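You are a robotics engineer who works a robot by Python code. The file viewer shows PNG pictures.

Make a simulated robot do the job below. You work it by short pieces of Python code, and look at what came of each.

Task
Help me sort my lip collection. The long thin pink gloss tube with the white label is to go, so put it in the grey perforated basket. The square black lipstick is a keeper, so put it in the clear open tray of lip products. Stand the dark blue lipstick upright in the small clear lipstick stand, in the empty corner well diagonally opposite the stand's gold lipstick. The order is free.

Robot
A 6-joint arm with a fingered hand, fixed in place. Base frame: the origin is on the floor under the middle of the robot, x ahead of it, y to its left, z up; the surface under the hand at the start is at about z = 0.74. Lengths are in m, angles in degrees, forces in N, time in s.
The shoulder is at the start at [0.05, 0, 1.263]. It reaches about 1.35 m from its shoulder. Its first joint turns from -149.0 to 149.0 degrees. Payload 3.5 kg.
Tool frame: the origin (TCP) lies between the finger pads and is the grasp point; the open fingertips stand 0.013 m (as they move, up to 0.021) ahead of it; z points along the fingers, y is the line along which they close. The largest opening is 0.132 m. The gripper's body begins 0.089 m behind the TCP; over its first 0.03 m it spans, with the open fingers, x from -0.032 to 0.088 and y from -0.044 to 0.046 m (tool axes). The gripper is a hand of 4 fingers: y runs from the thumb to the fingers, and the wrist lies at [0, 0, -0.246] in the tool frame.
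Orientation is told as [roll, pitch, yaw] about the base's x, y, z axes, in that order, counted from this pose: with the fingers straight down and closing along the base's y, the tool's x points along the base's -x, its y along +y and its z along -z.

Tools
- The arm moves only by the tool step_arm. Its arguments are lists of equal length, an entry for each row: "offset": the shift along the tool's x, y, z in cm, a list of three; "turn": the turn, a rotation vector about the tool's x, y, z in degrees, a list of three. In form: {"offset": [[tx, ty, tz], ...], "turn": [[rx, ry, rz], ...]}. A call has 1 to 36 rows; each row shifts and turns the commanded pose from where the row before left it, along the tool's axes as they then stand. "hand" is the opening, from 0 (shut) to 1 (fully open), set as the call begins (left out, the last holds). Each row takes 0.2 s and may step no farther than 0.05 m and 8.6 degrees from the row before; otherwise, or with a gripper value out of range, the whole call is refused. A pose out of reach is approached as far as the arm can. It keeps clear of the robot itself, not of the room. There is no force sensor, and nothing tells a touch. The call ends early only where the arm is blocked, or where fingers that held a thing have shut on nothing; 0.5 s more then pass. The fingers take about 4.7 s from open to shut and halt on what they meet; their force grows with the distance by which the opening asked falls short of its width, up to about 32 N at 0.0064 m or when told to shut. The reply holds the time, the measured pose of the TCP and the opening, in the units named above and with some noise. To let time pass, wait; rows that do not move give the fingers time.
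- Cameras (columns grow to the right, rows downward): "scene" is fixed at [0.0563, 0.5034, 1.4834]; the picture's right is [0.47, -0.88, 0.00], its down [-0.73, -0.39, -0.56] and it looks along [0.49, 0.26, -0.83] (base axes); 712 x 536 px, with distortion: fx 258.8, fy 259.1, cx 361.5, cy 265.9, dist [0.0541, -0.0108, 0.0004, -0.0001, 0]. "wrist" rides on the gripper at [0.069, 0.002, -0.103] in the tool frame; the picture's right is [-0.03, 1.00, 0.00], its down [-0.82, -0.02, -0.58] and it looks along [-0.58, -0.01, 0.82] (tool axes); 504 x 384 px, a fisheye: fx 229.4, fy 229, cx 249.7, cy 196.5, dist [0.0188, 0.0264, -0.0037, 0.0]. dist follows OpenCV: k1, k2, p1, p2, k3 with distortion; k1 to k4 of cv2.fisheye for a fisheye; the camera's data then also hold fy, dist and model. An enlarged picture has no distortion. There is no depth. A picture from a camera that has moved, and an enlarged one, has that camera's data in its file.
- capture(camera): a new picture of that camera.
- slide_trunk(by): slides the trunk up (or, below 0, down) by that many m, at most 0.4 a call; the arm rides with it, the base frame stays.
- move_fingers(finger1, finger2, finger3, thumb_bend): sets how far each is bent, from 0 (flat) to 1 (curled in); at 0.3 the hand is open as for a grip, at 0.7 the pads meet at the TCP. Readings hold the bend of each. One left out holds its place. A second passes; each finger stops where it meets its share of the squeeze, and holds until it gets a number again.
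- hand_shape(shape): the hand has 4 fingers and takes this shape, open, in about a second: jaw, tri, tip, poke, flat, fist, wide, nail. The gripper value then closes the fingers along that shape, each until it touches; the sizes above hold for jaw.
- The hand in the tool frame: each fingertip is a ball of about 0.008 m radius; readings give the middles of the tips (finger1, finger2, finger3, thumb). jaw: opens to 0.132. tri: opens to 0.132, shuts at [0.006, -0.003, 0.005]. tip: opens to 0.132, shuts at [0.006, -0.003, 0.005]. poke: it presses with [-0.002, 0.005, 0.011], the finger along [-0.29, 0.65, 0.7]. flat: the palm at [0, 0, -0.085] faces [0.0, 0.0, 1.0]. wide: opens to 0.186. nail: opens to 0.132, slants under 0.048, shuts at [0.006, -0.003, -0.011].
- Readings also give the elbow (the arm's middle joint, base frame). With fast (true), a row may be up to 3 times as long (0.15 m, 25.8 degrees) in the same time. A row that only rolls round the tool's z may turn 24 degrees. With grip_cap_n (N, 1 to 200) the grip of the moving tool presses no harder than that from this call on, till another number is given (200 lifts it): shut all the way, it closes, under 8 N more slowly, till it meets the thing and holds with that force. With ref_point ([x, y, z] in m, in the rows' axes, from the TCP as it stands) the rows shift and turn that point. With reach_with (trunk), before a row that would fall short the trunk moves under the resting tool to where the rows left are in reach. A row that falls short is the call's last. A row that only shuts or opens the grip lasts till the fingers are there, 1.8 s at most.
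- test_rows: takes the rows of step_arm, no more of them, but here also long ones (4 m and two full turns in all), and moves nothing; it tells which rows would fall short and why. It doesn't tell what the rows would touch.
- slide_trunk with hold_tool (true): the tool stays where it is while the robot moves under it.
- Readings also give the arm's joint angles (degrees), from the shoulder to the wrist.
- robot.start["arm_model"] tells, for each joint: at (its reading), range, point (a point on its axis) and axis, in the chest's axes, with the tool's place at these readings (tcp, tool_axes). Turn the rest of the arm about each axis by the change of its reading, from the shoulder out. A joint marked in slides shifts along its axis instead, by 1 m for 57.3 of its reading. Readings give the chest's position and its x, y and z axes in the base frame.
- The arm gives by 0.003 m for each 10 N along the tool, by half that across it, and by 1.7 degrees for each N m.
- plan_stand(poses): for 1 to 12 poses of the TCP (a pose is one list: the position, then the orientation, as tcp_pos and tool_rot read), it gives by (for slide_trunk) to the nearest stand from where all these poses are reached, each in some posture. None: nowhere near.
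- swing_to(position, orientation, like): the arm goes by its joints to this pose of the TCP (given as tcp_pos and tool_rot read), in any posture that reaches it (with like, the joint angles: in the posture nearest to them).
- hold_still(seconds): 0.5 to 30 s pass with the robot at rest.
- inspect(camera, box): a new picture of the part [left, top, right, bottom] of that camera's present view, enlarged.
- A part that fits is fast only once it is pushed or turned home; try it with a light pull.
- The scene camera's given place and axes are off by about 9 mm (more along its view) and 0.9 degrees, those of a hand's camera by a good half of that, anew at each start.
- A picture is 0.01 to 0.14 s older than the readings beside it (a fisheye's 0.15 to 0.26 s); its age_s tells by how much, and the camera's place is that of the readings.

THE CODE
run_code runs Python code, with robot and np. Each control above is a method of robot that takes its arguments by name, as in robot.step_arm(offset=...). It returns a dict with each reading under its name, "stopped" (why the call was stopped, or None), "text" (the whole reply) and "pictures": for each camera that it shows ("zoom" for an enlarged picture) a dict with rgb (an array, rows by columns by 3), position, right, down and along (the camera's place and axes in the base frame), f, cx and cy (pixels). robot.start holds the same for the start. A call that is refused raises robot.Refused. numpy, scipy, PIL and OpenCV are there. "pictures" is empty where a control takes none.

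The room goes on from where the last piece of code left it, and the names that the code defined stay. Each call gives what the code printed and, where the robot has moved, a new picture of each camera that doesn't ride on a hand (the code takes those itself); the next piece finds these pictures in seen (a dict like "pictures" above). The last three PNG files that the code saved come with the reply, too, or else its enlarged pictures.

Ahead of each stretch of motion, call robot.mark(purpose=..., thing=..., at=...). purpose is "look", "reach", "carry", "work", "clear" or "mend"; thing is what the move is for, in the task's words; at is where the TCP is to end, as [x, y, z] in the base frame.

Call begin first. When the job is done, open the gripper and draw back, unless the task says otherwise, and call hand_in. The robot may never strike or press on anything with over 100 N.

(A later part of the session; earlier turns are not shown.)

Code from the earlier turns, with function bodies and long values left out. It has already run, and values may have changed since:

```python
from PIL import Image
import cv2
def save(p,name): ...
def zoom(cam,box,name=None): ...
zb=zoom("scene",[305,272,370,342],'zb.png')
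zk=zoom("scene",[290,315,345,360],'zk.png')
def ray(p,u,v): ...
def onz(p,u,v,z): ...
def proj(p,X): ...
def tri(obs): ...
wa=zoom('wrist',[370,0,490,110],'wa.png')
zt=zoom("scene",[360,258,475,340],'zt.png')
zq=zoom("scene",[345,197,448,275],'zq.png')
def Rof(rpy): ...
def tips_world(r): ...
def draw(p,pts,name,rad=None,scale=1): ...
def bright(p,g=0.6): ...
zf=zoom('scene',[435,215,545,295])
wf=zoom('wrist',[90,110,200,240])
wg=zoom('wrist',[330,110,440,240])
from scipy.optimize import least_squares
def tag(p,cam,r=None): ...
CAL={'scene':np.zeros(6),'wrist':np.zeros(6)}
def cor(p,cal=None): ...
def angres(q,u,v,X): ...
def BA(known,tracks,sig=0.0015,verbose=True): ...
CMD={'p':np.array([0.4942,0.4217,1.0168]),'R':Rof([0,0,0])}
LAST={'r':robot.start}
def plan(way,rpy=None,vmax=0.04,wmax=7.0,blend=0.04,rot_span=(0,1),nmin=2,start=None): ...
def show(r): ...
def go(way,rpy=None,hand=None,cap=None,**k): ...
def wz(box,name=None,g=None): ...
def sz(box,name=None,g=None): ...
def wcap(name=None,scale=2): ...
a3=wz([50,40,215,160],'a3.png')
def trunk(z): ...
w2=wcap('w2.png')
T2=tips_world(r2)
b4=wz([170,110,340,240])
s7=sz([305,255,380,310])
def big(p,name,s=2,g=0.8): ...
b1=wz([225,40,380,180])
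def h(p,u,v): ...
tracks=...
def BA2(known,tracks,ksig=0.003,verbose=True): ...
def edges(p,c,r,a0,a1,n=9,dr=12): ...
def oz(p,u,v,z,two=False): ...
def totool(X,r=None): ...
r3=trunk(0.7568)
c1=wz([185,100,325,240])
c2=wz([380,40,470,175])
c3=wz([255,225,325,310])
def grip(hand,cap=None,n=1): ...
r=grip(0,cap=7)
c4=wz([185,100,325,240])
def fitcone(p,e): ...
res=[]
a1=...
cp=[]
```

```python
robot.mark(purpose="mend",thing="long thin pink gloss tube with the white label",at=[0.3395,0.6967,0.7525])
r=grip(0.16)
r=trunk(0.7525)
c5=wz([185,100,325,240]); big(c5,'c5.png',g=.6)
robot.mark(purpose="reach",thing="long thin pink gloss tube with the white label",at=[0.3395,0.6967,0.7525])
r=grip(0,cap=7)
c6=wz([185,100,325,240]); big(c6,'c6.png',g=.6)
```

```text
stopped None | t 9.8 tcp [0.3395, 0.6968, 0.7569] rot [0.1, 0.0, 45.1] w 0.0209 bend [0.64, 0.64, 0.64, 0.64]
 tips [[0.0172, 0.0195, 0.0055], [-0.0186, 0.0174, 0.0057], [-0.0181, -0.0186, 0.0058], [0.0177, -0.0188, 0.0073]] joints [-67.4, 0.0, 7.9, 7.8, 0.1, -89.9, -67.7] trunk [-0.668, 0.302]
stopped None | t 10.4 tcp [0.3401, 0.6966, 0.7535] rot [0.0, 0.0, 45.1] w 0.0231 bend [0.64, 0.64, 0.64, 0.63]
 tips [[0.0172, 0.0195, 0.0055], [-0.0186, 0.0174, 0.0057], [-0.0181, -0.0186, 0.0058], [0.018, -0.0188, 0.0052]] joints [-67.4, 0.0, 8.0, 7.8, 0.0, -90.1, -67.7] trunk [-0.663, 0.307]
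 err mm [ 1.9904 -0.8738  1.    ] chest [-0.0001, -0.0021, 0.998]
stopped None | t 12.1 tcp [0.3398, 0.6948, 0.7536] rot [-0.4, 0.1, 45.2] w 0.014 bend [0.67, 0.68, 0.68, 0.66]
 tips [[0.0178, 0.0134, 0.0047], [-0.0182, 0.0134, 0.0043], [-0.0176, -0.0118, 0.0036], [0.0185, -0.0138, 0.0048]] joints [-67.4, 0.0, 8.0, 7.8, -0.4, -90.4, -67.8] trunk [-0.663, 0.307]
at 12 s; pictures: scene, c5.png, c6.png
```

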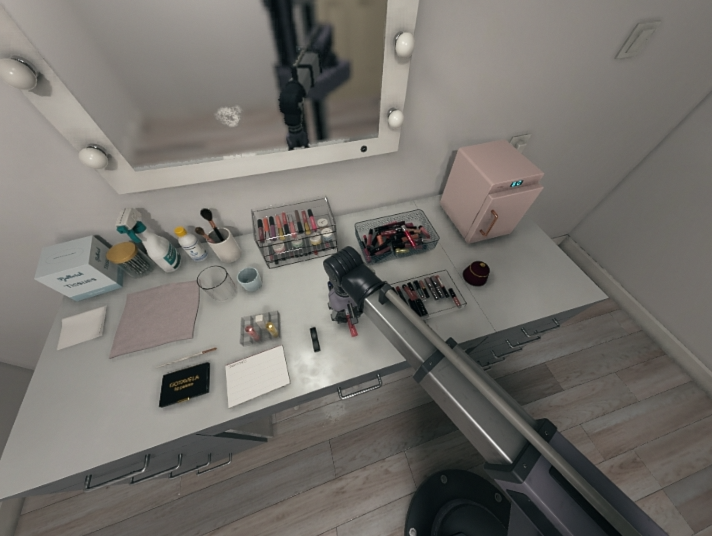

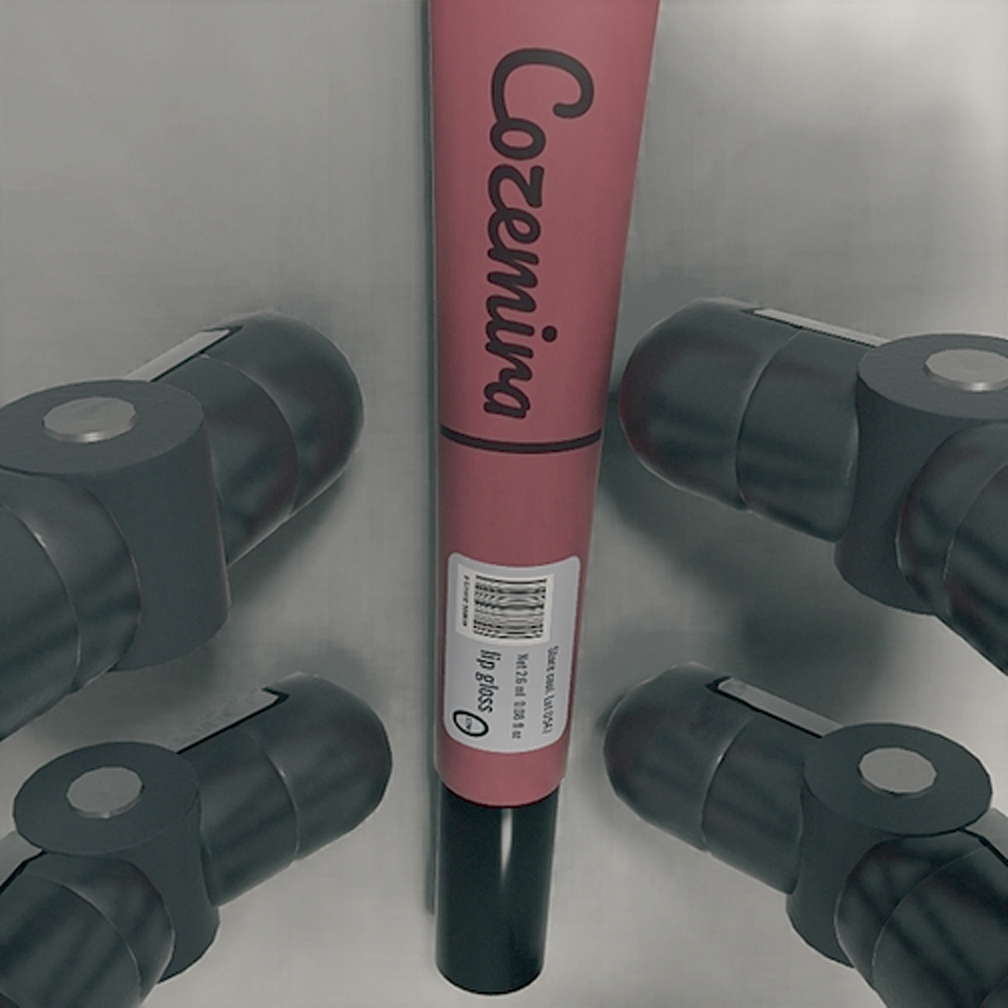

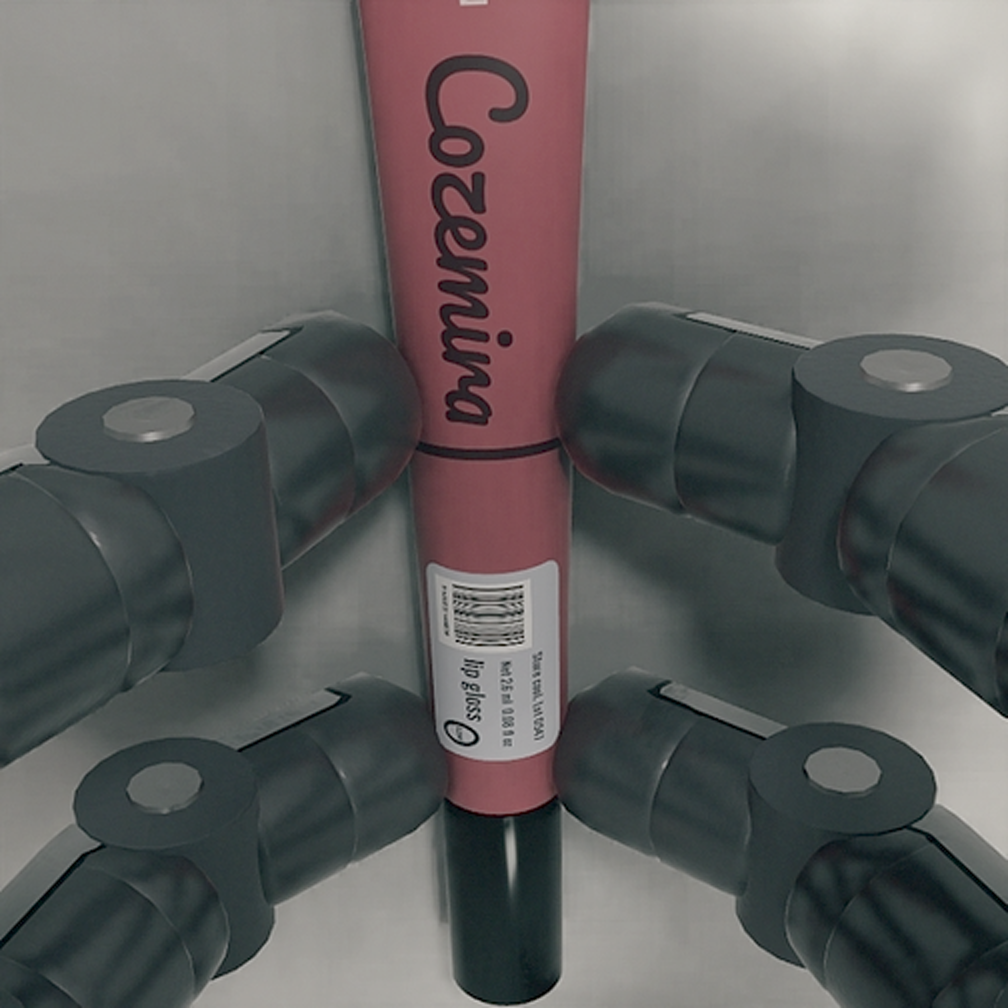

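```python
ZT=0.740
robot.mark(purpose="carry",thing="long thin pink gloss tube with the white label",at=[0.66,0.73,0.80])
r=trunk(0.775)
c7=wz([185,100,325,240]); big(c7,'c7.png',g=.6)
s9=sz([315,280,385,340],'s9.png',.7)
```

```text
stopped None | t 13.1 tcp [0.3406, 0.6955, 0.7741] rot [0.1, 0.1, 45.2] w 0.0119 bend [0.67, 0.67, 0.68, 0.66]
 tips [[0.018, 0.0126, 0.0049], [-0.0182, 0.0134, 0.0043], [-0.0177, -0.0117, 0.0057], [0.0179, -0.013, 0.0049]] joints [-67.4, 0.0, 7.9, 7.8, 0.1, -89.9, -67.7] trunk [-0.686, 0.284]
 err mm [ 2.4904 -1.9738 -0.9   ] chest [0.0001, -0.0002, 1.0198]
at 13 s; pictures: scene, c7.png, s9.png
```

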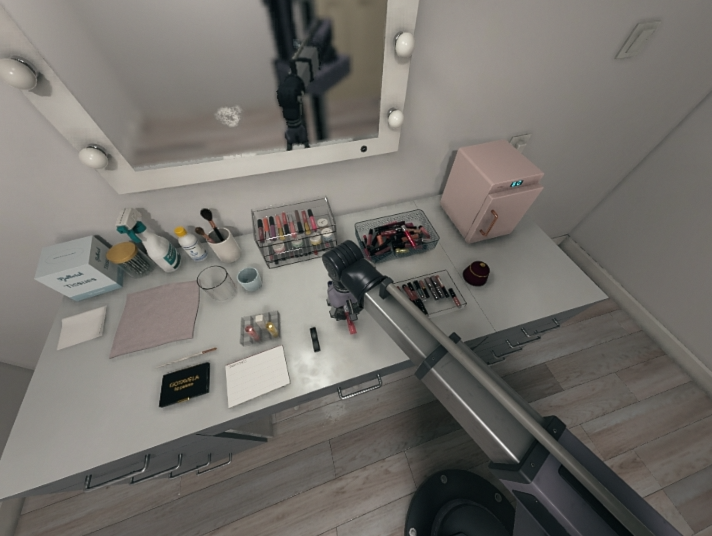

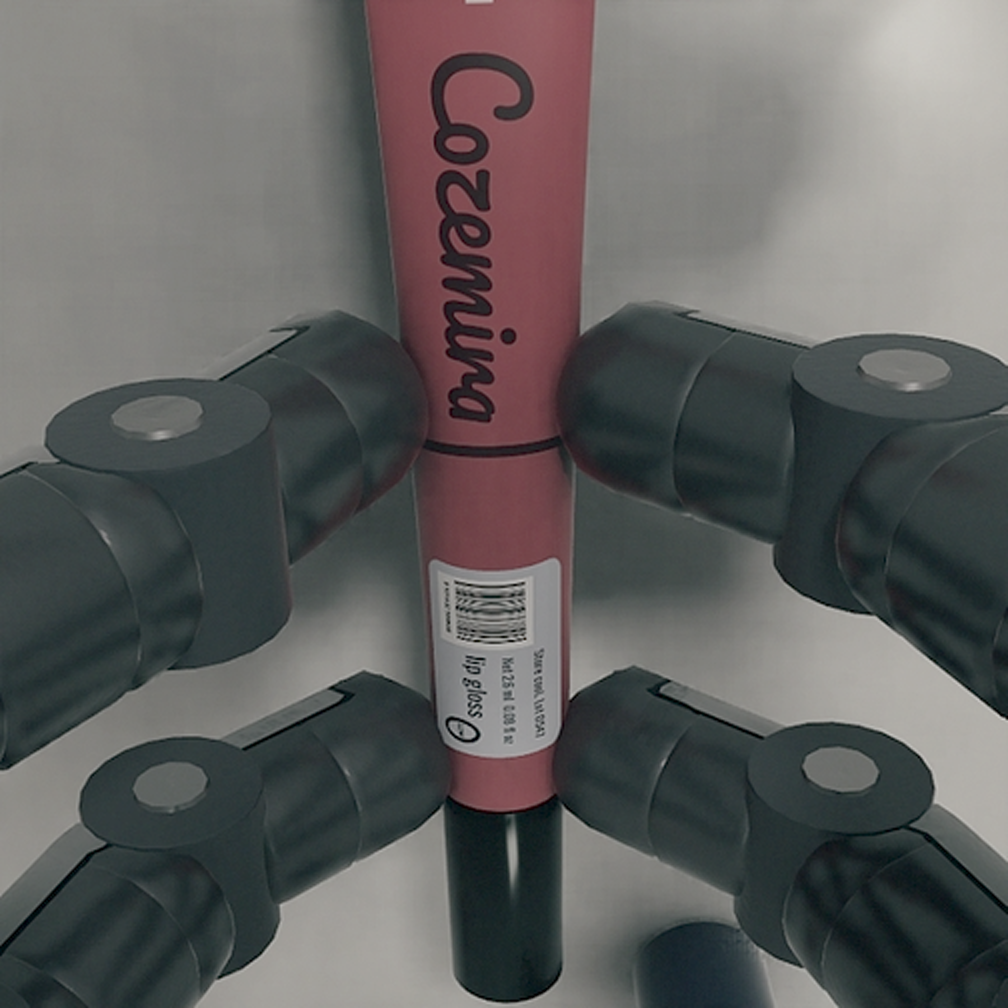

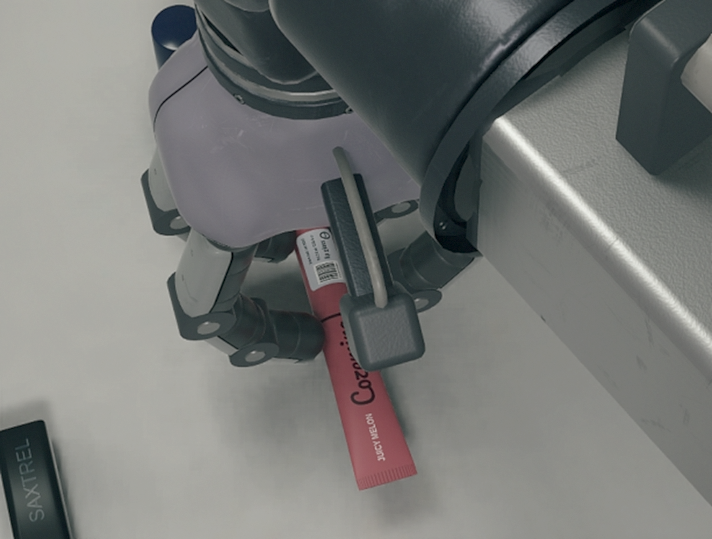

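```python
def nominal_tips(r,w): 
    y=w/2+.008
    return np.array(r['tcp_pos'])+np.array([[.018,y,.005],[-.018,y,.005],[-.018,-y,.005],[.018,-y,.005]])@Rof(r['tool_rot']).T
tracks['k1'].append(h(c2,329,931)); tracks['k2'].append(h(c2,702,254)); tracks['bar'].append(h(c1,458,592))
tracks['kb1']=[h(b1,673,596),h(c2,130,888),(wa,311,142),(a1,344,283)]
tracks['kb2']=[h(b1,771,153),h(c2,385,287),(zk,395,426),(a1,367,102)]
ZC={'kb1':0.7405,'kb2':0.7405}
def BA2(known,tracks,ZC={},ksig=0.003,verbose=True):
    names=list(tracks)
    pics=[];idx={}
    for n in names:
        for p,u,v in tracks[n]:
            if id(p) not in idx and p['cam']=='wrist': idx[id(p)]=len(pics);pics.append(p)
    X0=[tri([(cor(p),u,v) for p,u,v in tracks[n]])[0] for n in names]
    o=12+3*len(names)
    def f(x,split=False):
        cal={'scene':x[:6],'wrist':x[6:12]}
        res=[x[:3]/[.006,.006,.015],x[3:6]/np.radians(.7),x[6:9]/[.004,.004,.009],x[9:12]/np.radians(.45)]
        res.append((x[o:].reshape(-1,6)/[.0004,.0004,.0005,.0012,.0012,.0012]).ravel())
        cache={}
        def C(p):
            if id(p) not in cache:
                c=dict(cal)
                if id(p) in idx: c['wrist']=cal['wrist']+x[o+6*idx[id(p)]:o+6*idx[id(p)]+6]
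                cache[id(p)]=cor(p,c)
            return cache[id(p)]
        out={}
        for j,(p,(u,v),X,s) in enumerate(known):
            q=C(p); d=np.linalg.norm(X-q['position'])
            e=angres(q,u,v,X)*d; res.append(e/(s*.001)); out[j]=e*1000
        for i,n in enumerate(names):
            rr=[(proj(C(p),x[12+3*i:15+3*i])[0]-[u,v])/(1.0 if p['cam']=='wrist' else 1.5) for p,u,v in tracks[n]]
            res+=rr; out[n]=np.concatenate(rr)
            if n in ZC: res.append([(x[14+3*i]-ZC[n])/0.0008])
        return out if split else np.concatenate(res)
    s=least_squares(f,np.concatenate([CAL['scene'],CAL['wrist']]+X0+[np.zeros(6*len(pics))]),loss='soft_l1',f_scale=2,x_scale=0.01,max_nfev=20)
    CAL['scene']=s.x[:6];CAL['wrist']=s.x[6:12]
    sd=np.sqrt(np.diag(np.linalg.inv(s.jac.T@s.jac)))
    out=f(s.x,True); P={n:s.x[12+3*i:15+3*i] for i,n in enumerate(names)}
    if verbose:
        for k in CAL: print(k,CAL[k][:3]*1000,np.degrees(CAL[k][3:]))
        print('sd wrist',sd[6:9]*1000,np.degrees(sd[9:12]))
        for j in range(len(known)): print(j,np.round(out[j],1),end='; ')
        for i,n in enumerate(names): print(n,P[n],np.round(sd[12+3*i:15+3*i]*1000,1),np.round(out[n],1))
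    return P
def tipuv(p,c,r_,a0,a1):
    d,_=fitcone(p,edges(p,c,r_,a0,a1,n=25,dr=5)); q=cor(p); return tuple(proj(q,q['position']+d*.1)[0])
T3=nominal_tips(r3,0.033); T0=nominal_tips(robot.start,0.132)
known=[(zf,(100,263),T0[0],2),(zf,(553,439),T0[3],2),(wf,(243,208),T0[3],3),(wf,(306,374),T0[2],3),(wg,(155,196),T0[0],3),(wg,(103,357),T0[1],3),(s7,(318,482),T2[0],2),
 (c1,tipuv(c1,(101,202),47,-60,55),T3[3],1.2),(c1,tipuv(c1,(391,196),48,115,225),T3[0],1.2),(c1,tipuv(c1,(127,380),40,-55,55),T3[2],1.2),(c1,tipuv(c1,(372,371),39,115,190),T3[1],1.2)]
PT=BA2(known,tracks,ZC)
print('cam in tool',(cor(c1)['position']-c1['tcp'])@c1['Rt'])
EA=np.array([1,1,0])/2**.5; EB=np.array([-1,1,0])/2**.5
def ab(X): X=np.array(X); return np.array([X@EA,X@EB,X[2]])
def xyz(a,b,z): return EA*a+EB*b+np.array([0,0,z])
def ortho(p,a0,a1,b0,b1,z,name=None,res=0.0003,g=.65,step=0.02):
    A=np.arange(a1,a0,-res);B=np.arange(b1,b0,-res)
    X=A[:,None,None]*EA+B[None,:,None]*EB+np.array([0,0,z])
    uv=proj(cor(p),X.reshape(-1,3)).reshape(len(A),len(B),2).astype(np.float32)
    im=cv2.remap(bright(p,g)['rgb'],uv[...,0],uv[...,1],cv2.INTER_CUBIC)
    for a in np.arange(np.ceil(a0/step),a1/step)*step:
        y=int(round((a1-a)/res)); cv2.putText(im,'%.2f'%a,(0,y+4),0,.4,(255,255,0),1)
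        for b in np.arange(np.ceil(b0/step),b1/step)*step:
            x=int(round((b1-b)/res)); cv2.drawMarker(im,(x,y),(0,255,0),cv2.MARKER_CROSS,5,1)
    for b in np.arange(np.ceil(b0/step),b1/step)*step:
        cv2.putText(im,'%.2f'%b,(int((b1-b)/res)-14,12),0,.4,(255,255,0),1)
    if name: Image.fromarray(im).save(name)
    return im
_=ortho(zq,0.85,1.09,-0.15,0.17,0.765,'oq.png')
_=ortho(zt,0.62,0.82,-0.12,0.19,0.75,'ot.png')
_=ortho(a3,0.62,0.82,-0.12,0.19,0.75,'ot2.png')
```

```text
Traceback (most recent call last):
  File "code24", line 52, in <module>
    PT=BA2(known,tracks,ZC)
  File "code24", line 14, in BA2
    if id(p) not in idx and p['cam']=='wrist': idx[id(p)]=len(pics);pics.append(p)
                            ~^^^^^^^
TypeError: 'int' object is not subscriptable
at 13 s; pictures: none, as the robot has not moved
```

```python
pa1=tracks['g1'][2][0]
tracks['kb1']=[h(b1,673,596),h(c2,130,888),(wa,311,142),(pa1,344,283)]
tracks['kb2']=[h(b1,771,153),h(c2,385,287),(zk,395,426),(pa1,367,102)]
PT=BA2(known,tracks,ZC)
print('cam in tool',(cor(c1)['position']-c1['tcp'])@c1['Rt'])
EA=np.array([1,1,0])/2**.5; EB=np.array([-1,1,0])/2**.5
def ab(X): X=np.array(X); return np.array([X@EA,X@EB,X[2]])
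def xyz(a,b,z): return EA*a+EB*b+np.array([0,0,z])
def ortho(p,a0,a1,b0,b1,z,name=None,res=0.0003,g=.65,step=0.02):
    A=np.arange(a1,a0,-res);B=np.arange(b1,b0,-res)
    X=A[:,None,None]*EA+B[None,:,None]*EB+np.array([0,0,z])
    uv=proj(cor(p),X.reshape(-1,3)).reshape(len(A),len(B),2).astype(np.float32)
    im=cv2.remap(bright(p,g)['rgb'],uv[...,0],uv[...,1],cv2.INTER_CUBIC)
    for a in np.arange(np.ceil(a0/step),a1/step)*step:
        y=int(round((a1-a)/res)); cv2.putText(im,'%.2f'%a,(0,y+4),0,.4,(255,255,0),1)
        for b in np.arange(np.ceil(b0/step),b1/step)*step:
            x=int(round((b1-b)/res)); cv2.drawMarker(im,(x,y),(0,255,0),cv2.MARKER_CROSS,5,1)
    for b in np.arange(np.ceil(b0/step),b1/step)*step:
        cv2.putText(im,'%.2f'%b,(int((b1-b)/res)-14,12),0,.4,(255,255,0),1)
    if name: Image.fromarray(im).save(name)
    return im
_=ortho(zq,0.85,1.09,-0.15,0.17,0.765,'oq.png')
_=ortho(zt,0.62,0.82,-0.12,0.19,0.75,'ot.png')
_=ortho(a3,0.62,0.82,-0.12,0.19,0.75,'ot2.png')
```

```text
scene [-1.6714 -3.9547 13.4495] [ 0.8639  0.4733 -0.2333]
wrist [-2.9848  7.1632 -7.3646] [1.0636 0.0498 0.3346]
sd wrist [0.6553 0.6964 0.9892] [0.1207 0.1324 0.1085]
0 [-0.3  0.4]; 1 [-1.1  0.5]; 2 [0.6 1.5]; 3 [0.9 1.4]; 4 [-3.9  1.4]; 5 [-4.2  2.3]; 6 [ 0.6 -0.4]; 7 [ 0.9 -1.1]; 8 [-0.5 -0.8]; 9 [ 1.1 -0.7]; 10 [-0.3 -0.4]; t1 [0.3645 0.5572 0.7688] [0.8 0.7 1.5] [ 0.3 -0.2 -0.  -0.1 -0.1 -0.2  0.2  0.1]
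t2 [0.4528 0.6477 0.7697] [1.2 1.  2. ] [-0.5  1.3  1.1  1.8 -0.6 -0.8]
t3 [0.6186 0.4811 0.7712] [1.7 1.1 1.8] [ 0.2  0.3  0.8  0.2 -0.9 -0.2  0.4  0. ]
t4 [0.529  0.3915 0.7708] [1.5 1.1 2.1] [-0.  -0.3  0.   0.4  0.2 -0.6]
g1 [0.2833 0.6504 0.7449] [0.7 0.7 1.1] [-0.2  0.5 -0.  -0.5 -0.4 -0.1 -0.   0.5]
g2 [0.2968 0.6369 0.7446] [0.7 0.7 1.2] [ 0.5 -0.3 -0.5 -0.4 -0.2 -0.6  0.5  0.5]
y1 [0.4536 0.6913 0.7454] [1.2 1.1 1.9] [ 0.2  0.1 -0.3 -0.7 -0.   1.3]
y2 [0.4376 0.6741 0.7455] [1.1 1.  1.9] [ 0.4 -0.4 -0.5 -0.8  0.6  0.5]
k1 [0.2468 0.7666 0.7564] [0.8 0.8 0.8] [ 0.3 -0.1  0.1  0.6  0.5  0.2  0.  -0.4  0.1 -0. ]
k2 [0.2    0.7202 0.7563] [0.8 0.7 0.8] [ 0.7 -0.2  0.9 -0.1  0.3 -0.1 -0.2  0.1]
n1 [0.174  0.81   0.7493] [1.1 1.3 1.8] [-0.2  0.3 -1.1  0.   0.2  0.1]
n2 [0.0634 0.9071 0.7502] [1.4 1.6 1.7] [ 0.4  0.4  0.6 -0.5 -0.   0.4]
n3 [0.1048 0.7312 0.7461] [1.1 1.2 2.4] [-0.2 -0.1 -0.2 -0.2]
n4 [-0.0065  0.8289  0.7464] [1.5 1.5 2.2] [0.3 0.2 0.3 0.4]
cl [0.0763 1.0477 0.7384] [1.7 2.5 2. ] [ 0.2  0.2  0.3  0.8 -0.  -0.2]
gold [0.1898 0.846  0.8148] [1.  1.1 1.2] [0.  0.1 0.  0.1]
rose [0.1574 0.8845 0.8185] [1.1 1.2 1.2] [0.  0.1 0.  0.1]
sNL [0.1223 0.9057 0.7691] [1.2 1.4 1.5] [0.  0.1 0.  0.1]
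sNRb [0.1879 0.8264 0.7436] [1.  1.2 1.6] [-0.3 -0.6 -0.2 -0.8]
sFRb [0.2464 0.8766 0.7413] [1.  1.6 2. ] [-0.  -0.2  0.  -0.2]
sNLb [0.1221 0.9049 0.7413] [1.2 1.5 1.6] [-0.1 -0.1 -0.  -0.2]
sFL [0.1807 0.9551 0.769 ] [1.2 1.7 1.6] [ 0.   0.1 -0.   0.2]
blue [0.3754 0.7708 0.8164] [0.9 1.  1.1] [-0.1  0.1 -0.2 -0.2 -0.1  0.2]
bar [0.3402 0.6933 0.7536] [0.9 0.8 1.9] [-0.2  0.  -0.2  0.5 -0.3 -0.2  0.1 -0.4  0.1  0.1]
kb1 [0.2579 0.7554 0.7404] [0.8 0.8 0.7] [-0.3 -1.7  0.2  0.3  0.2  0.2  0.   1.1]
kb2 [0.2114 0.7087 0.7415] [0.8 0.7 0.8] [-0.5  0.3 -0.3 -0.2 -1.7 -0.1 -0.3 -0.6]
cam in tool [ 0.0695 -0.001  -0.1126]
at 13 s; pictures: oq.png, ot.png, ot2.png
```

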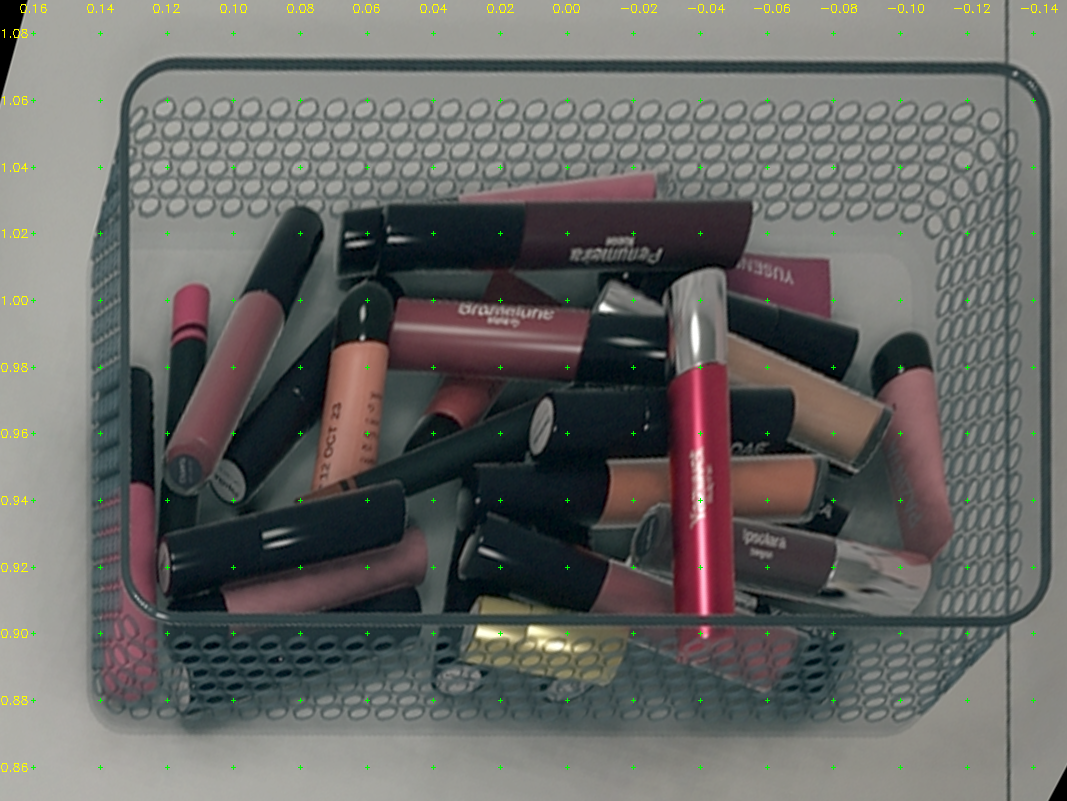

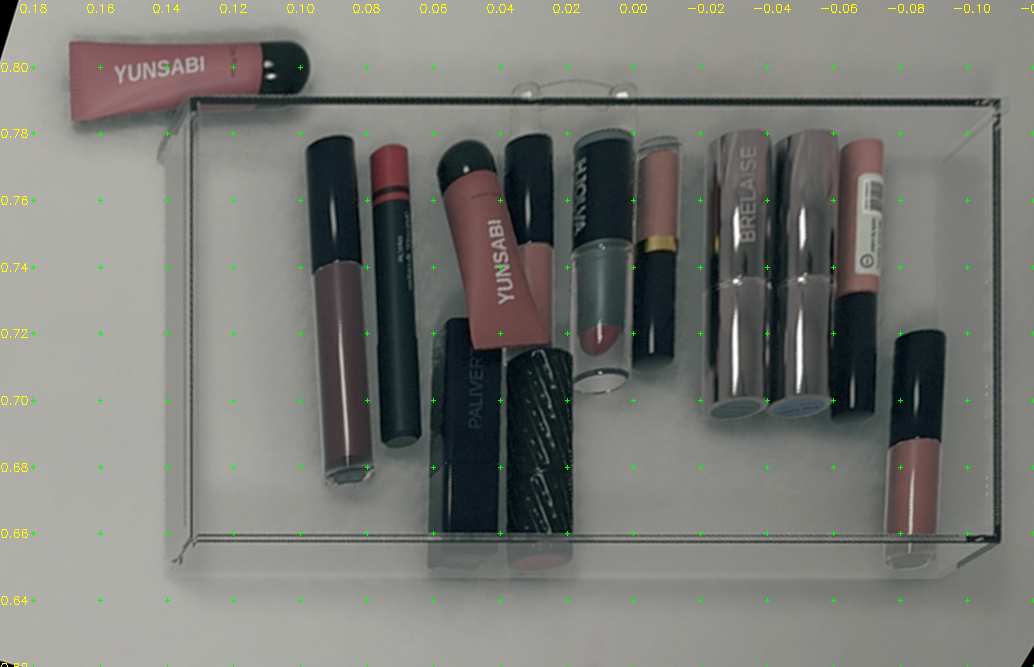

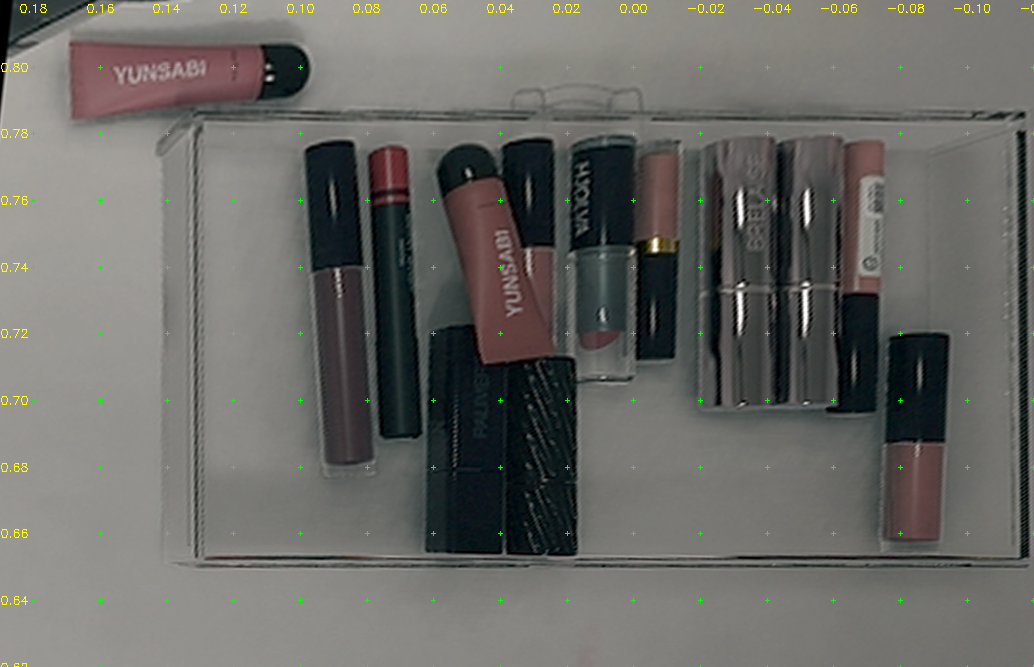

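```python
tg=xyz(0.977,0.06,0.845)
robot.mark(purpose="carry",thing="long thin pink gloss tube with the white label",at=[float(tg[0]),float(tg[1]),0.793])
r=trunk(0.845)
CMD['p'][:2]=r['tcp_pos'][:2]
r=go([tg],vmax=0.035)
print(ab(r['tcp_pos']))
w4=wcap('w4.png')
d1=wz([130,40,390,300]); big(d1,'d1.png',g=.6)
_=ortho(d1,0.85,1.09,-0.05,0.17,0.765,'od.png')
```

```text
stopped None | t 14.5 tcp [0.3381, 0.6975, 0.8441] rot [0.1, 0.1, 45.2] w 0.0119 bend [0.67, 0.67, 0.68, 0.66]
 tips [[0.018, 0.0126, 0.0049], [-0.0182, 0.0134, 0.0043], [-0.0177, -0.0117, 0.0057], [0.0179, -0.013, 0.0049]] joints [-67.4, 0.0, 7.9, 7.8, 0.1, -89.9, -67.7] trunk [-0.756, 0.214]
 err mm [-0.0096  0.0262 -0.9   ] chest [-0.0015, 0.0007, 1.0906]
stopped None | t 17.3 tcp [0.6492, 0.7333, 0.8437] rot [0.2, 0.1, 45.2] w 0.0119 bend [0.67, 0.67, 0.68, 0.66]
 tips [[0.018, 0.0126, 0.0049], [-0.0182, 0.0134, 0.0043], [-0.0177, -0.0117, 0.0057], [0.0179, -0.013, 0.0049]] joints [-50.7, 0.0, 13.5, 13.3, 0.2, -90.0, -84.3] trunk [-0.756, 0.214]
 rows 12 err mm [ 0.7831  0.0303 -1.3   ]
[0.9776 0.0595 0.8437]
at 17 s; pictures: scene, w4.png, d1.png, od.png
```

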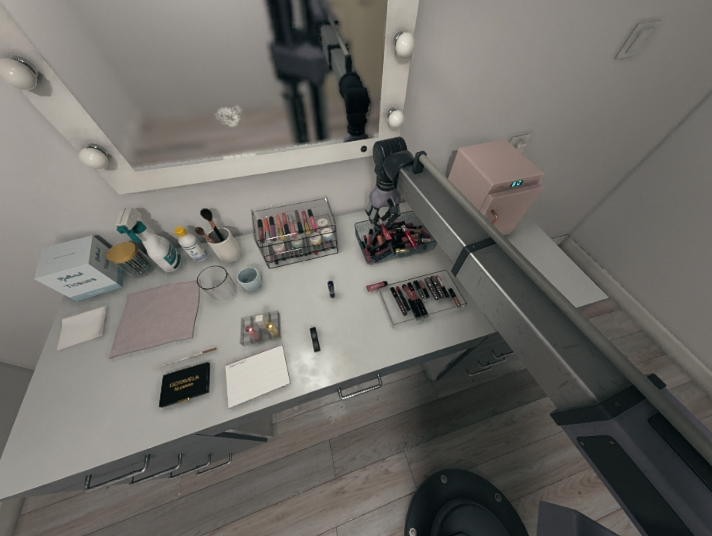

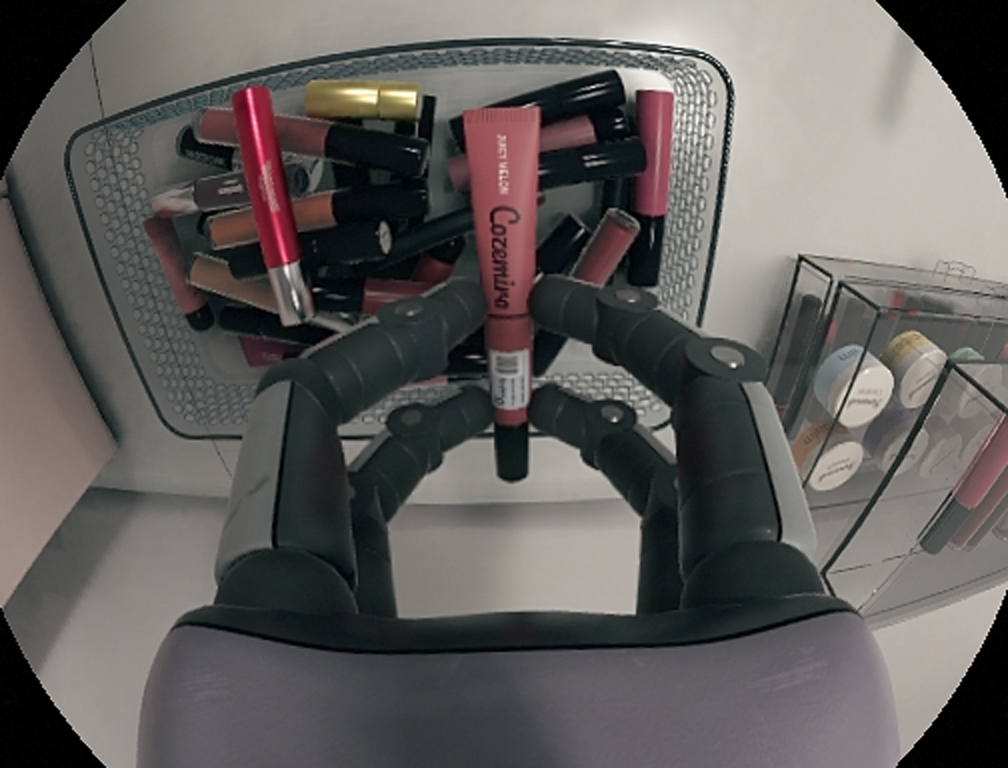

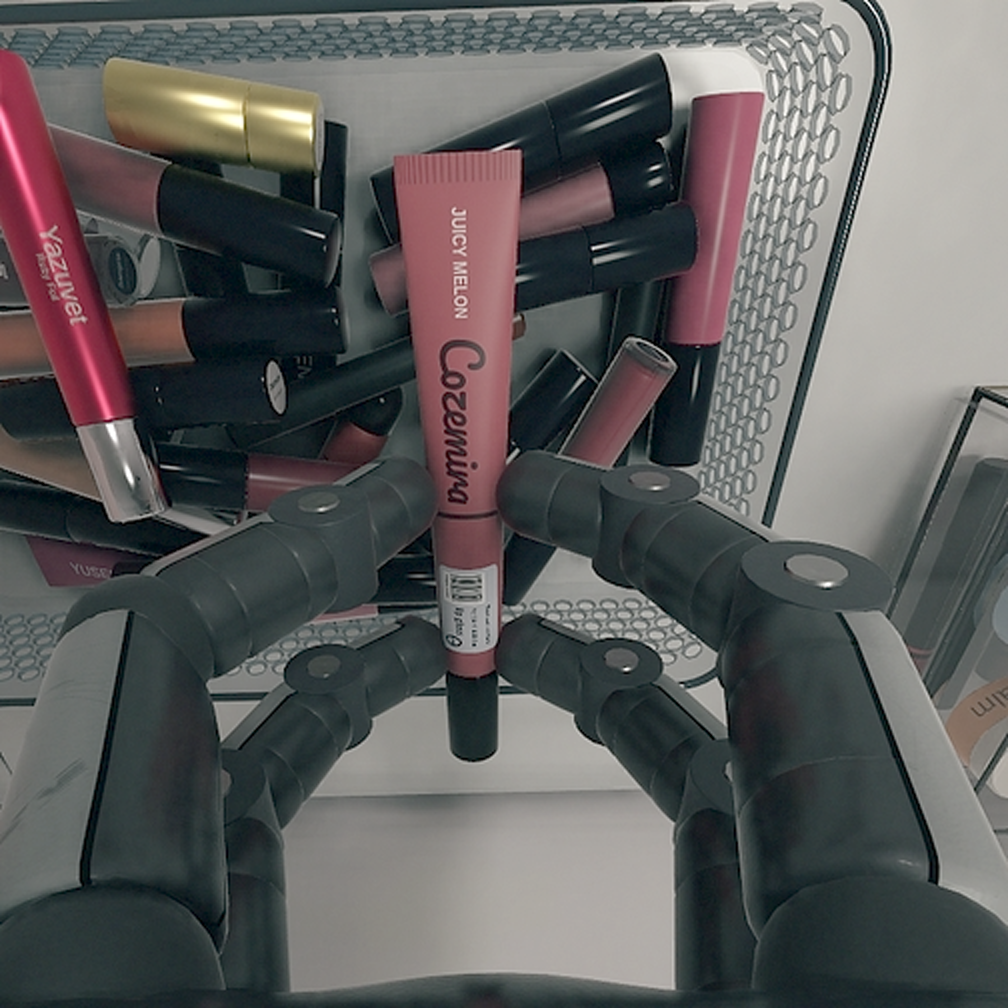

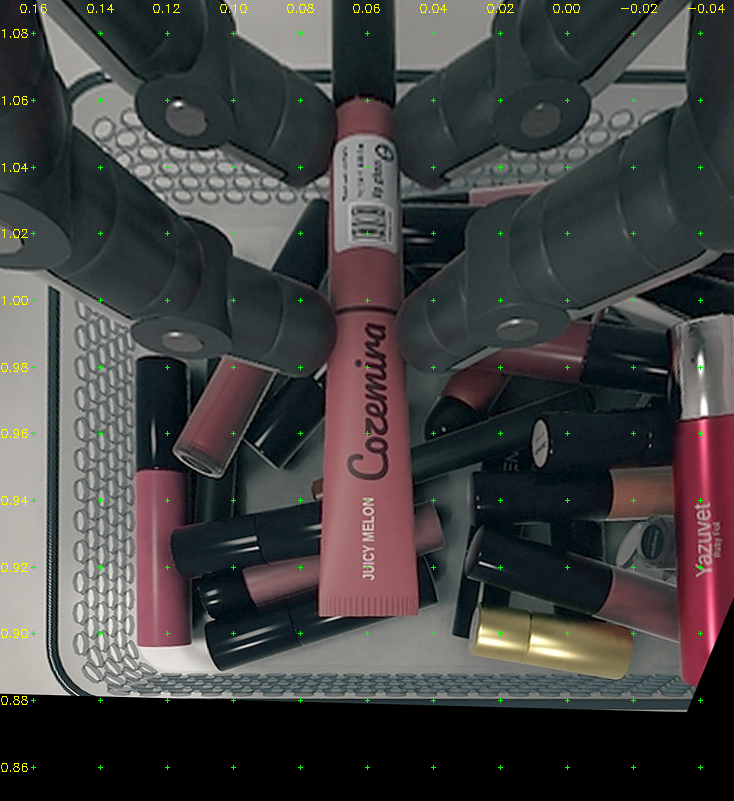

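```python
r=trunk(0.793)
d2=wz([130,40,390,300]); big(d2,'d2.png',g=.6)
_=ortho(d2,0.85,1.09,-0.05,0.17,0.765,'od2.png')
s10=sz([345,197,448,275],'s10.png',.7)
```

```text
stopped None | t 18.5 tcp [0.6495, 0.7333, 0.793] rot [0.1, 0.1, 45.2] w 0.0119 bend [0.67, 0.67, 0.68, 0.66]
 tips [[0.018, 0.0126, 0.0049], [-0.0182, 0.0134, 0.0043], [-0.0177, -0.0117, 0.0057], [0.0179, -0.013, 0.0049]] joints [-50.7, 0.0, 13.5, 13.3, 0.1, -90.0, -84.3] trunk [-0.704, 0.266]
 err mm [1.0831 0.0303 0.    ] chest [-0.0001, -0.0003, 1.0385]
at 19 s; pictures: scene, d2.png, od2.png, s10.png
```

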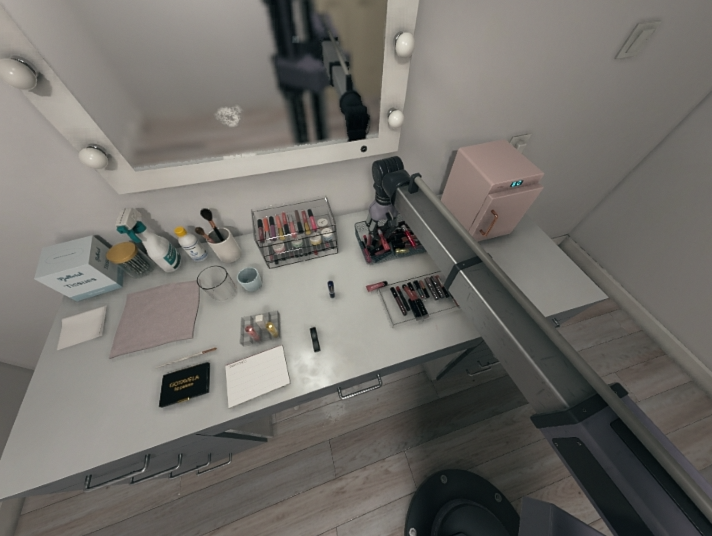

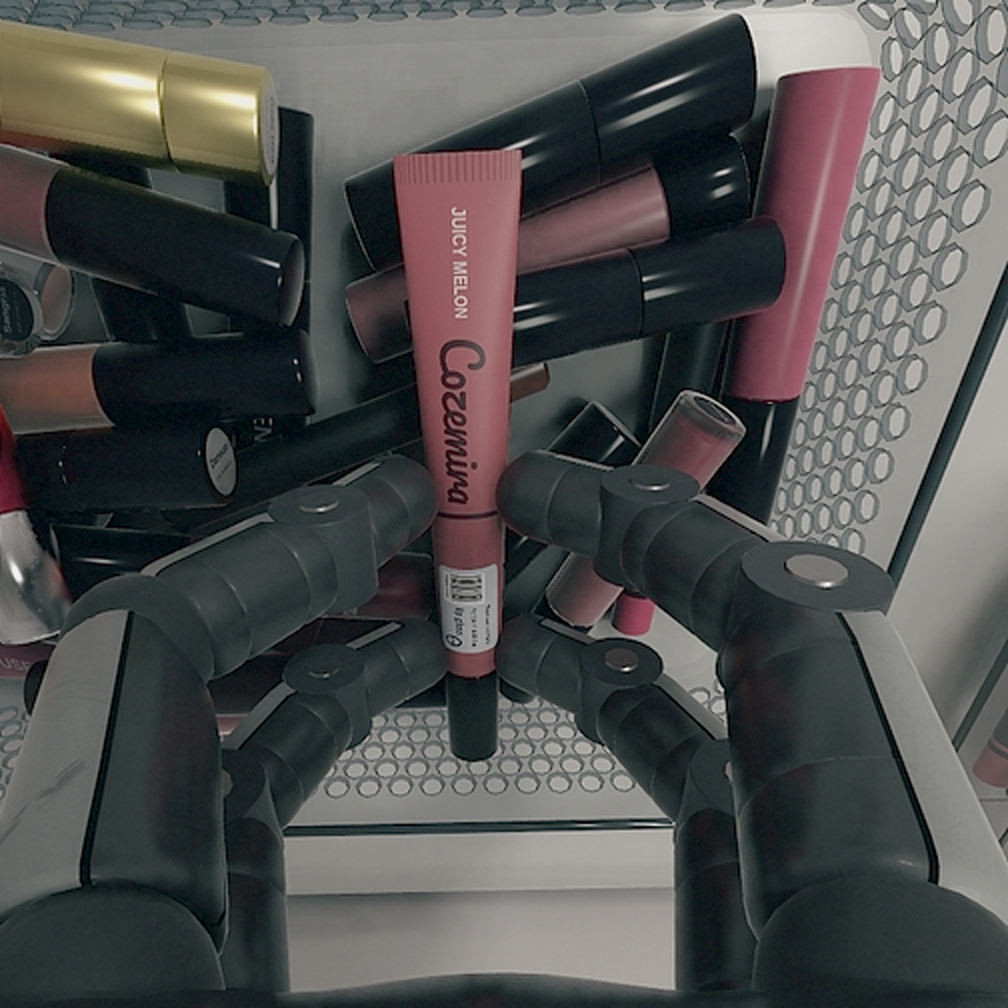

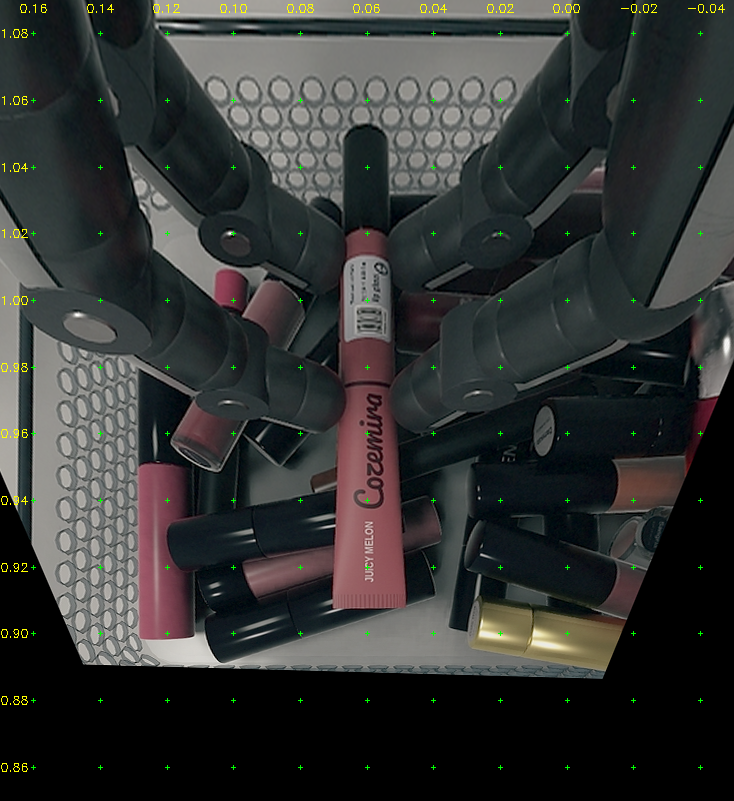

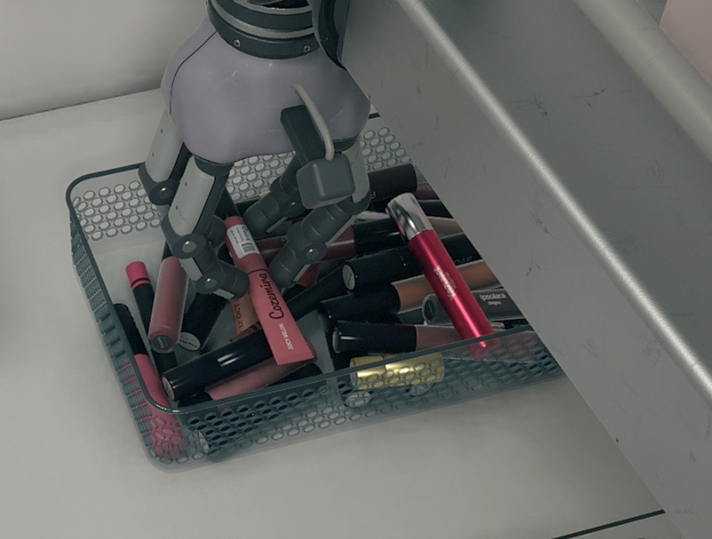

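```python
r=trunk(0.7885)
robot.mark(purpose="clear",thing="long thin pink gloss tube with the white label",at=[float(tg[0]),float(tg[1]),0.85])
r=grip(0.18)
d3=wz([130,40,390,300]); big(d3,'d3.png',g=.6)
s11=sz([345,197,448,275],'s11.png',.7)
# finger geometry from the joint caps
def capyz(p,u,v,x=0.027):
    o,d=ray(cor(p),u,v); o=(o-p['tcp'])@p['Rt']; d=d@p['Rt']; return (o+d*(x-o[0])/d[0])*1000
print('w132',capyz(wf,176,217),capyz(wg,220,202),capyz(wg,281,309),capyz(wg,143,384,-.009))
print('w33',capyz(b4,53,203),capyz(b4,473,182),capyz(b4,62,356,-.009),capyz(b4,439,346,-.009),capyz(w2,379,180))
print('w11',capyz(d2,160,251),capyz(d2,324,240),capyz(d2,161,331,-.009),capyz(d2,310,329,-.009),capyz(d2,407,284))
```

```text
stopped None | t 19.1 tcp [0.649, 0.7318, 0.7885] rot [0.1, 0.0, 45.2] w 0.012 bend [0.67, 0.68, 0.68, 0.66]
 tips [[0.018, 0.0126, 0.0049], [-0.0182, 0.0134, 0.0043], [-0.0177, -0.0117, 0.0057], [0.0179, -0.013, 0.0049]] joints [-50.7, 0.0, 13.4, 13.3, 0.1, -89.9, -84.3] trunk [-0.699, 0.271]
 err mm [ 0.5831 -1.4697  0.    ] chest [-0.0003, 0.0006, 1.0346]
stopped None | t 20.6 tcp [0.6504, 0.7345, 0.7877] rot [0.1, 0.1, 45.2] w 0.0234 bend [0.63, 0.63, 0.63, 0.63]
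 tips [[0.0183, 0.0192, 0.0046], [-0.0176, 0.0188, 0.0049], [-0.0172, -0.0193, 0.0052], [0.0179, -0.0191, 0.0052]] joints [-50.7, 0.0, 13.5, 13.3, 0.1, -90.0, -84.3] trunk [-0.699, 0.271]
w132 [ 27.     -66.6806 -22.5907] [ 27.      62.023  -23.2307] [ 27.      52.2076 -51.6907] [ -9.      63.7031 -19.0652]
w33 [ 27.     -32.2196 -16.411 ] [ 27.      38.7579 -13.0332] [ -9.     -38.6388 -11.3798] [ -9.      38.9481 -11.5098] [ 27.      48.5125 -43.2462]
w11 [ 27.     -21.7324 -18.4401] [ 27.      28.3614 -13.9327] [ -9.     -27.8505 -10.3815] [ -9.      28.3818 -11.691 ] [ 27.      41.1533 -42.4729]
at 21 s; pictures: scene, d3.png, s11.png
```

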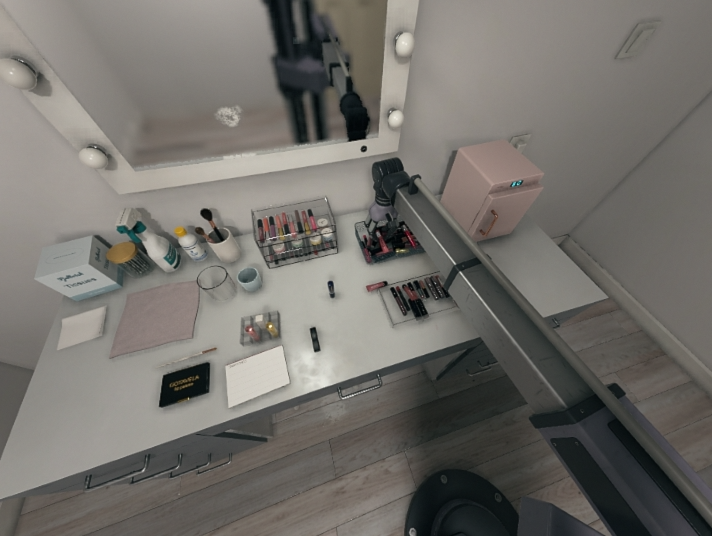

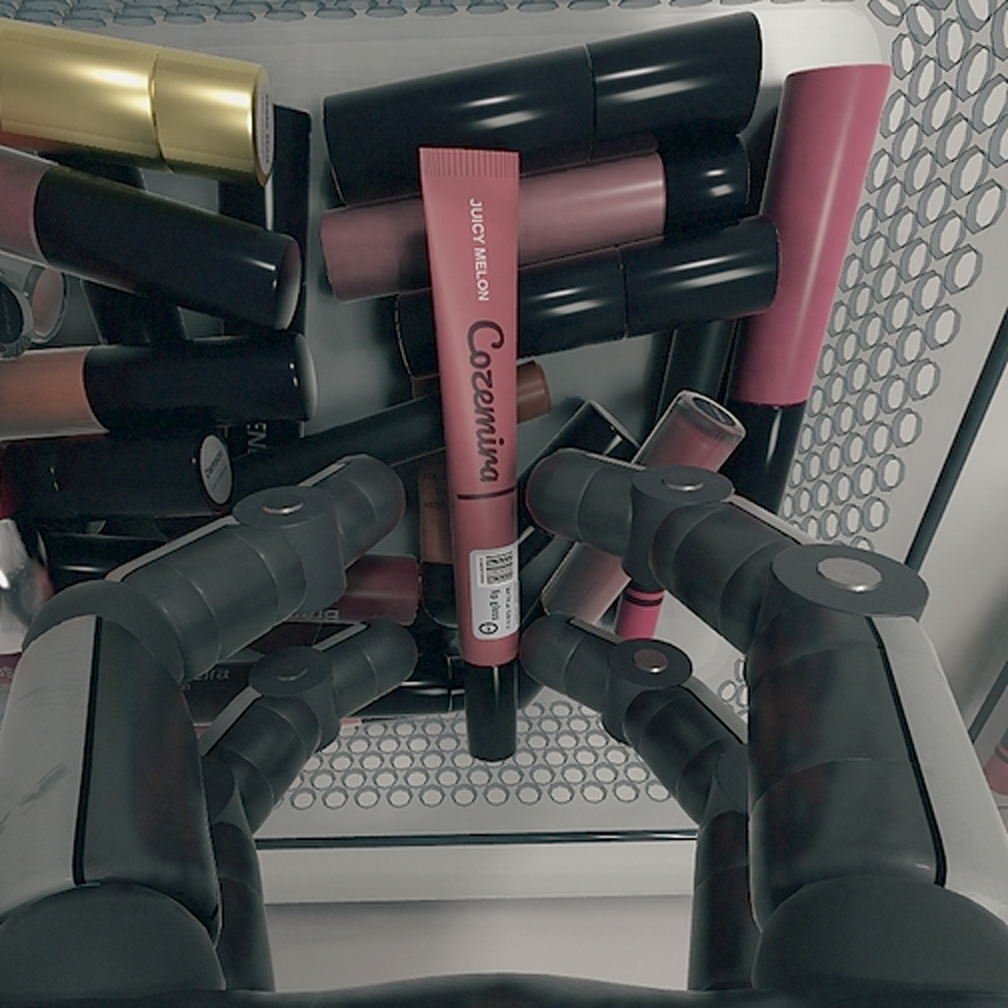

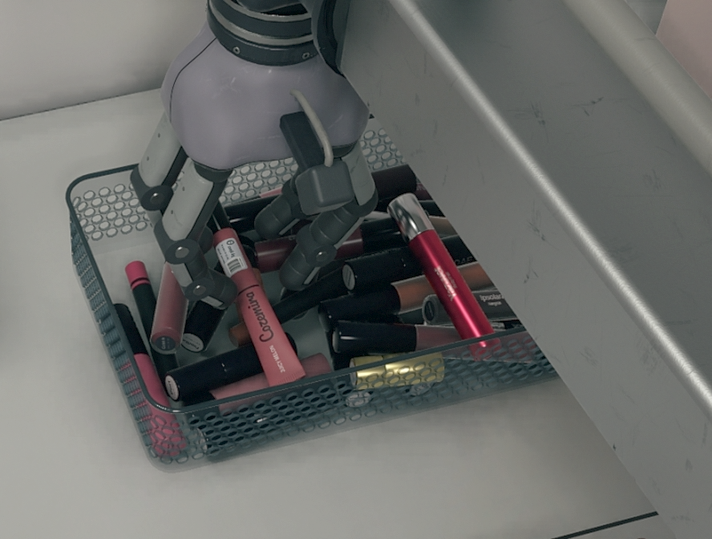

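```python
r=trunk(0.85)
robot.mark(purpose="reach",thing="square black lipstick",at=[0.229,0.738,0.757])
r=robot.hand_shape(shape="tip"); LAST['r']=r; show(r)
w5=wcap('w5.png')
s12=sz([345,180,448,275],'s12.png',.7)
for k in ('k1','k2','kb1','kb2','t1','t2','t3','t4','blue'): print(k,ab(PT[k]))
```

```text
stopped None | t 22.3 tcp [0.6495, 0.7338, 0.8498] rot [0.1, 0.1, 45.2] w 0.0236 bend [0.63, 0.63, 0.63, 0.63]
 tips [[0.0183, 0.0192, 0.0046], [-0.0179, 0.0204, 0.005], [-0.0172, -0.0193, 0.0052], [0.0179, -0.0191, 0.0052]] joints [-50.7, 0.0, 13.5, 13.3, 0.1, -90.0, -84.3] trunk [-0.761, 0.209]
 err mm [ 1.0831  0.5303 -0.2   ] chest [-0.0007, 0.0002, 1.0954]
stopped None | t 23.2 tcp [0.6495, 0.7338, 0.8499] rot [0.1, 0.1, 45.2] w 0.1238 bend [0.31, 0.31, 0.31, 0.33]
 tips [[0.0171, 0.0735, 0.0061], [-0.0183, 0.0731, 0.0054], [-0.0173, -0.0734, 0.0064], [0.0181, -0.0729, 0.0058]] joints [-50.7, 0.0, 13.5, 13.3, 0.1, -90.0, -84.3] trunk [-0.761, 0.209]
k1 [0.7166 0.3676 0.7564]
k2 [0.6507 0.3678 0.7563]
kb1 [0.7166 0.3518 0.7404]
kb2 [0.6506 0.3517 0.7415]
t1 [0.6518 0.1363 0.7688]
t2 [0.7782 0.1378 0.7697]
t3 [ 0.7776 -0.0972  0.7712]
t4 [ 0.6509 -0.0972  0.7708]
blue [0.8105 0.2796 0.8164]
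at 23 s; pictures: scene, w5.png, s12.png
```

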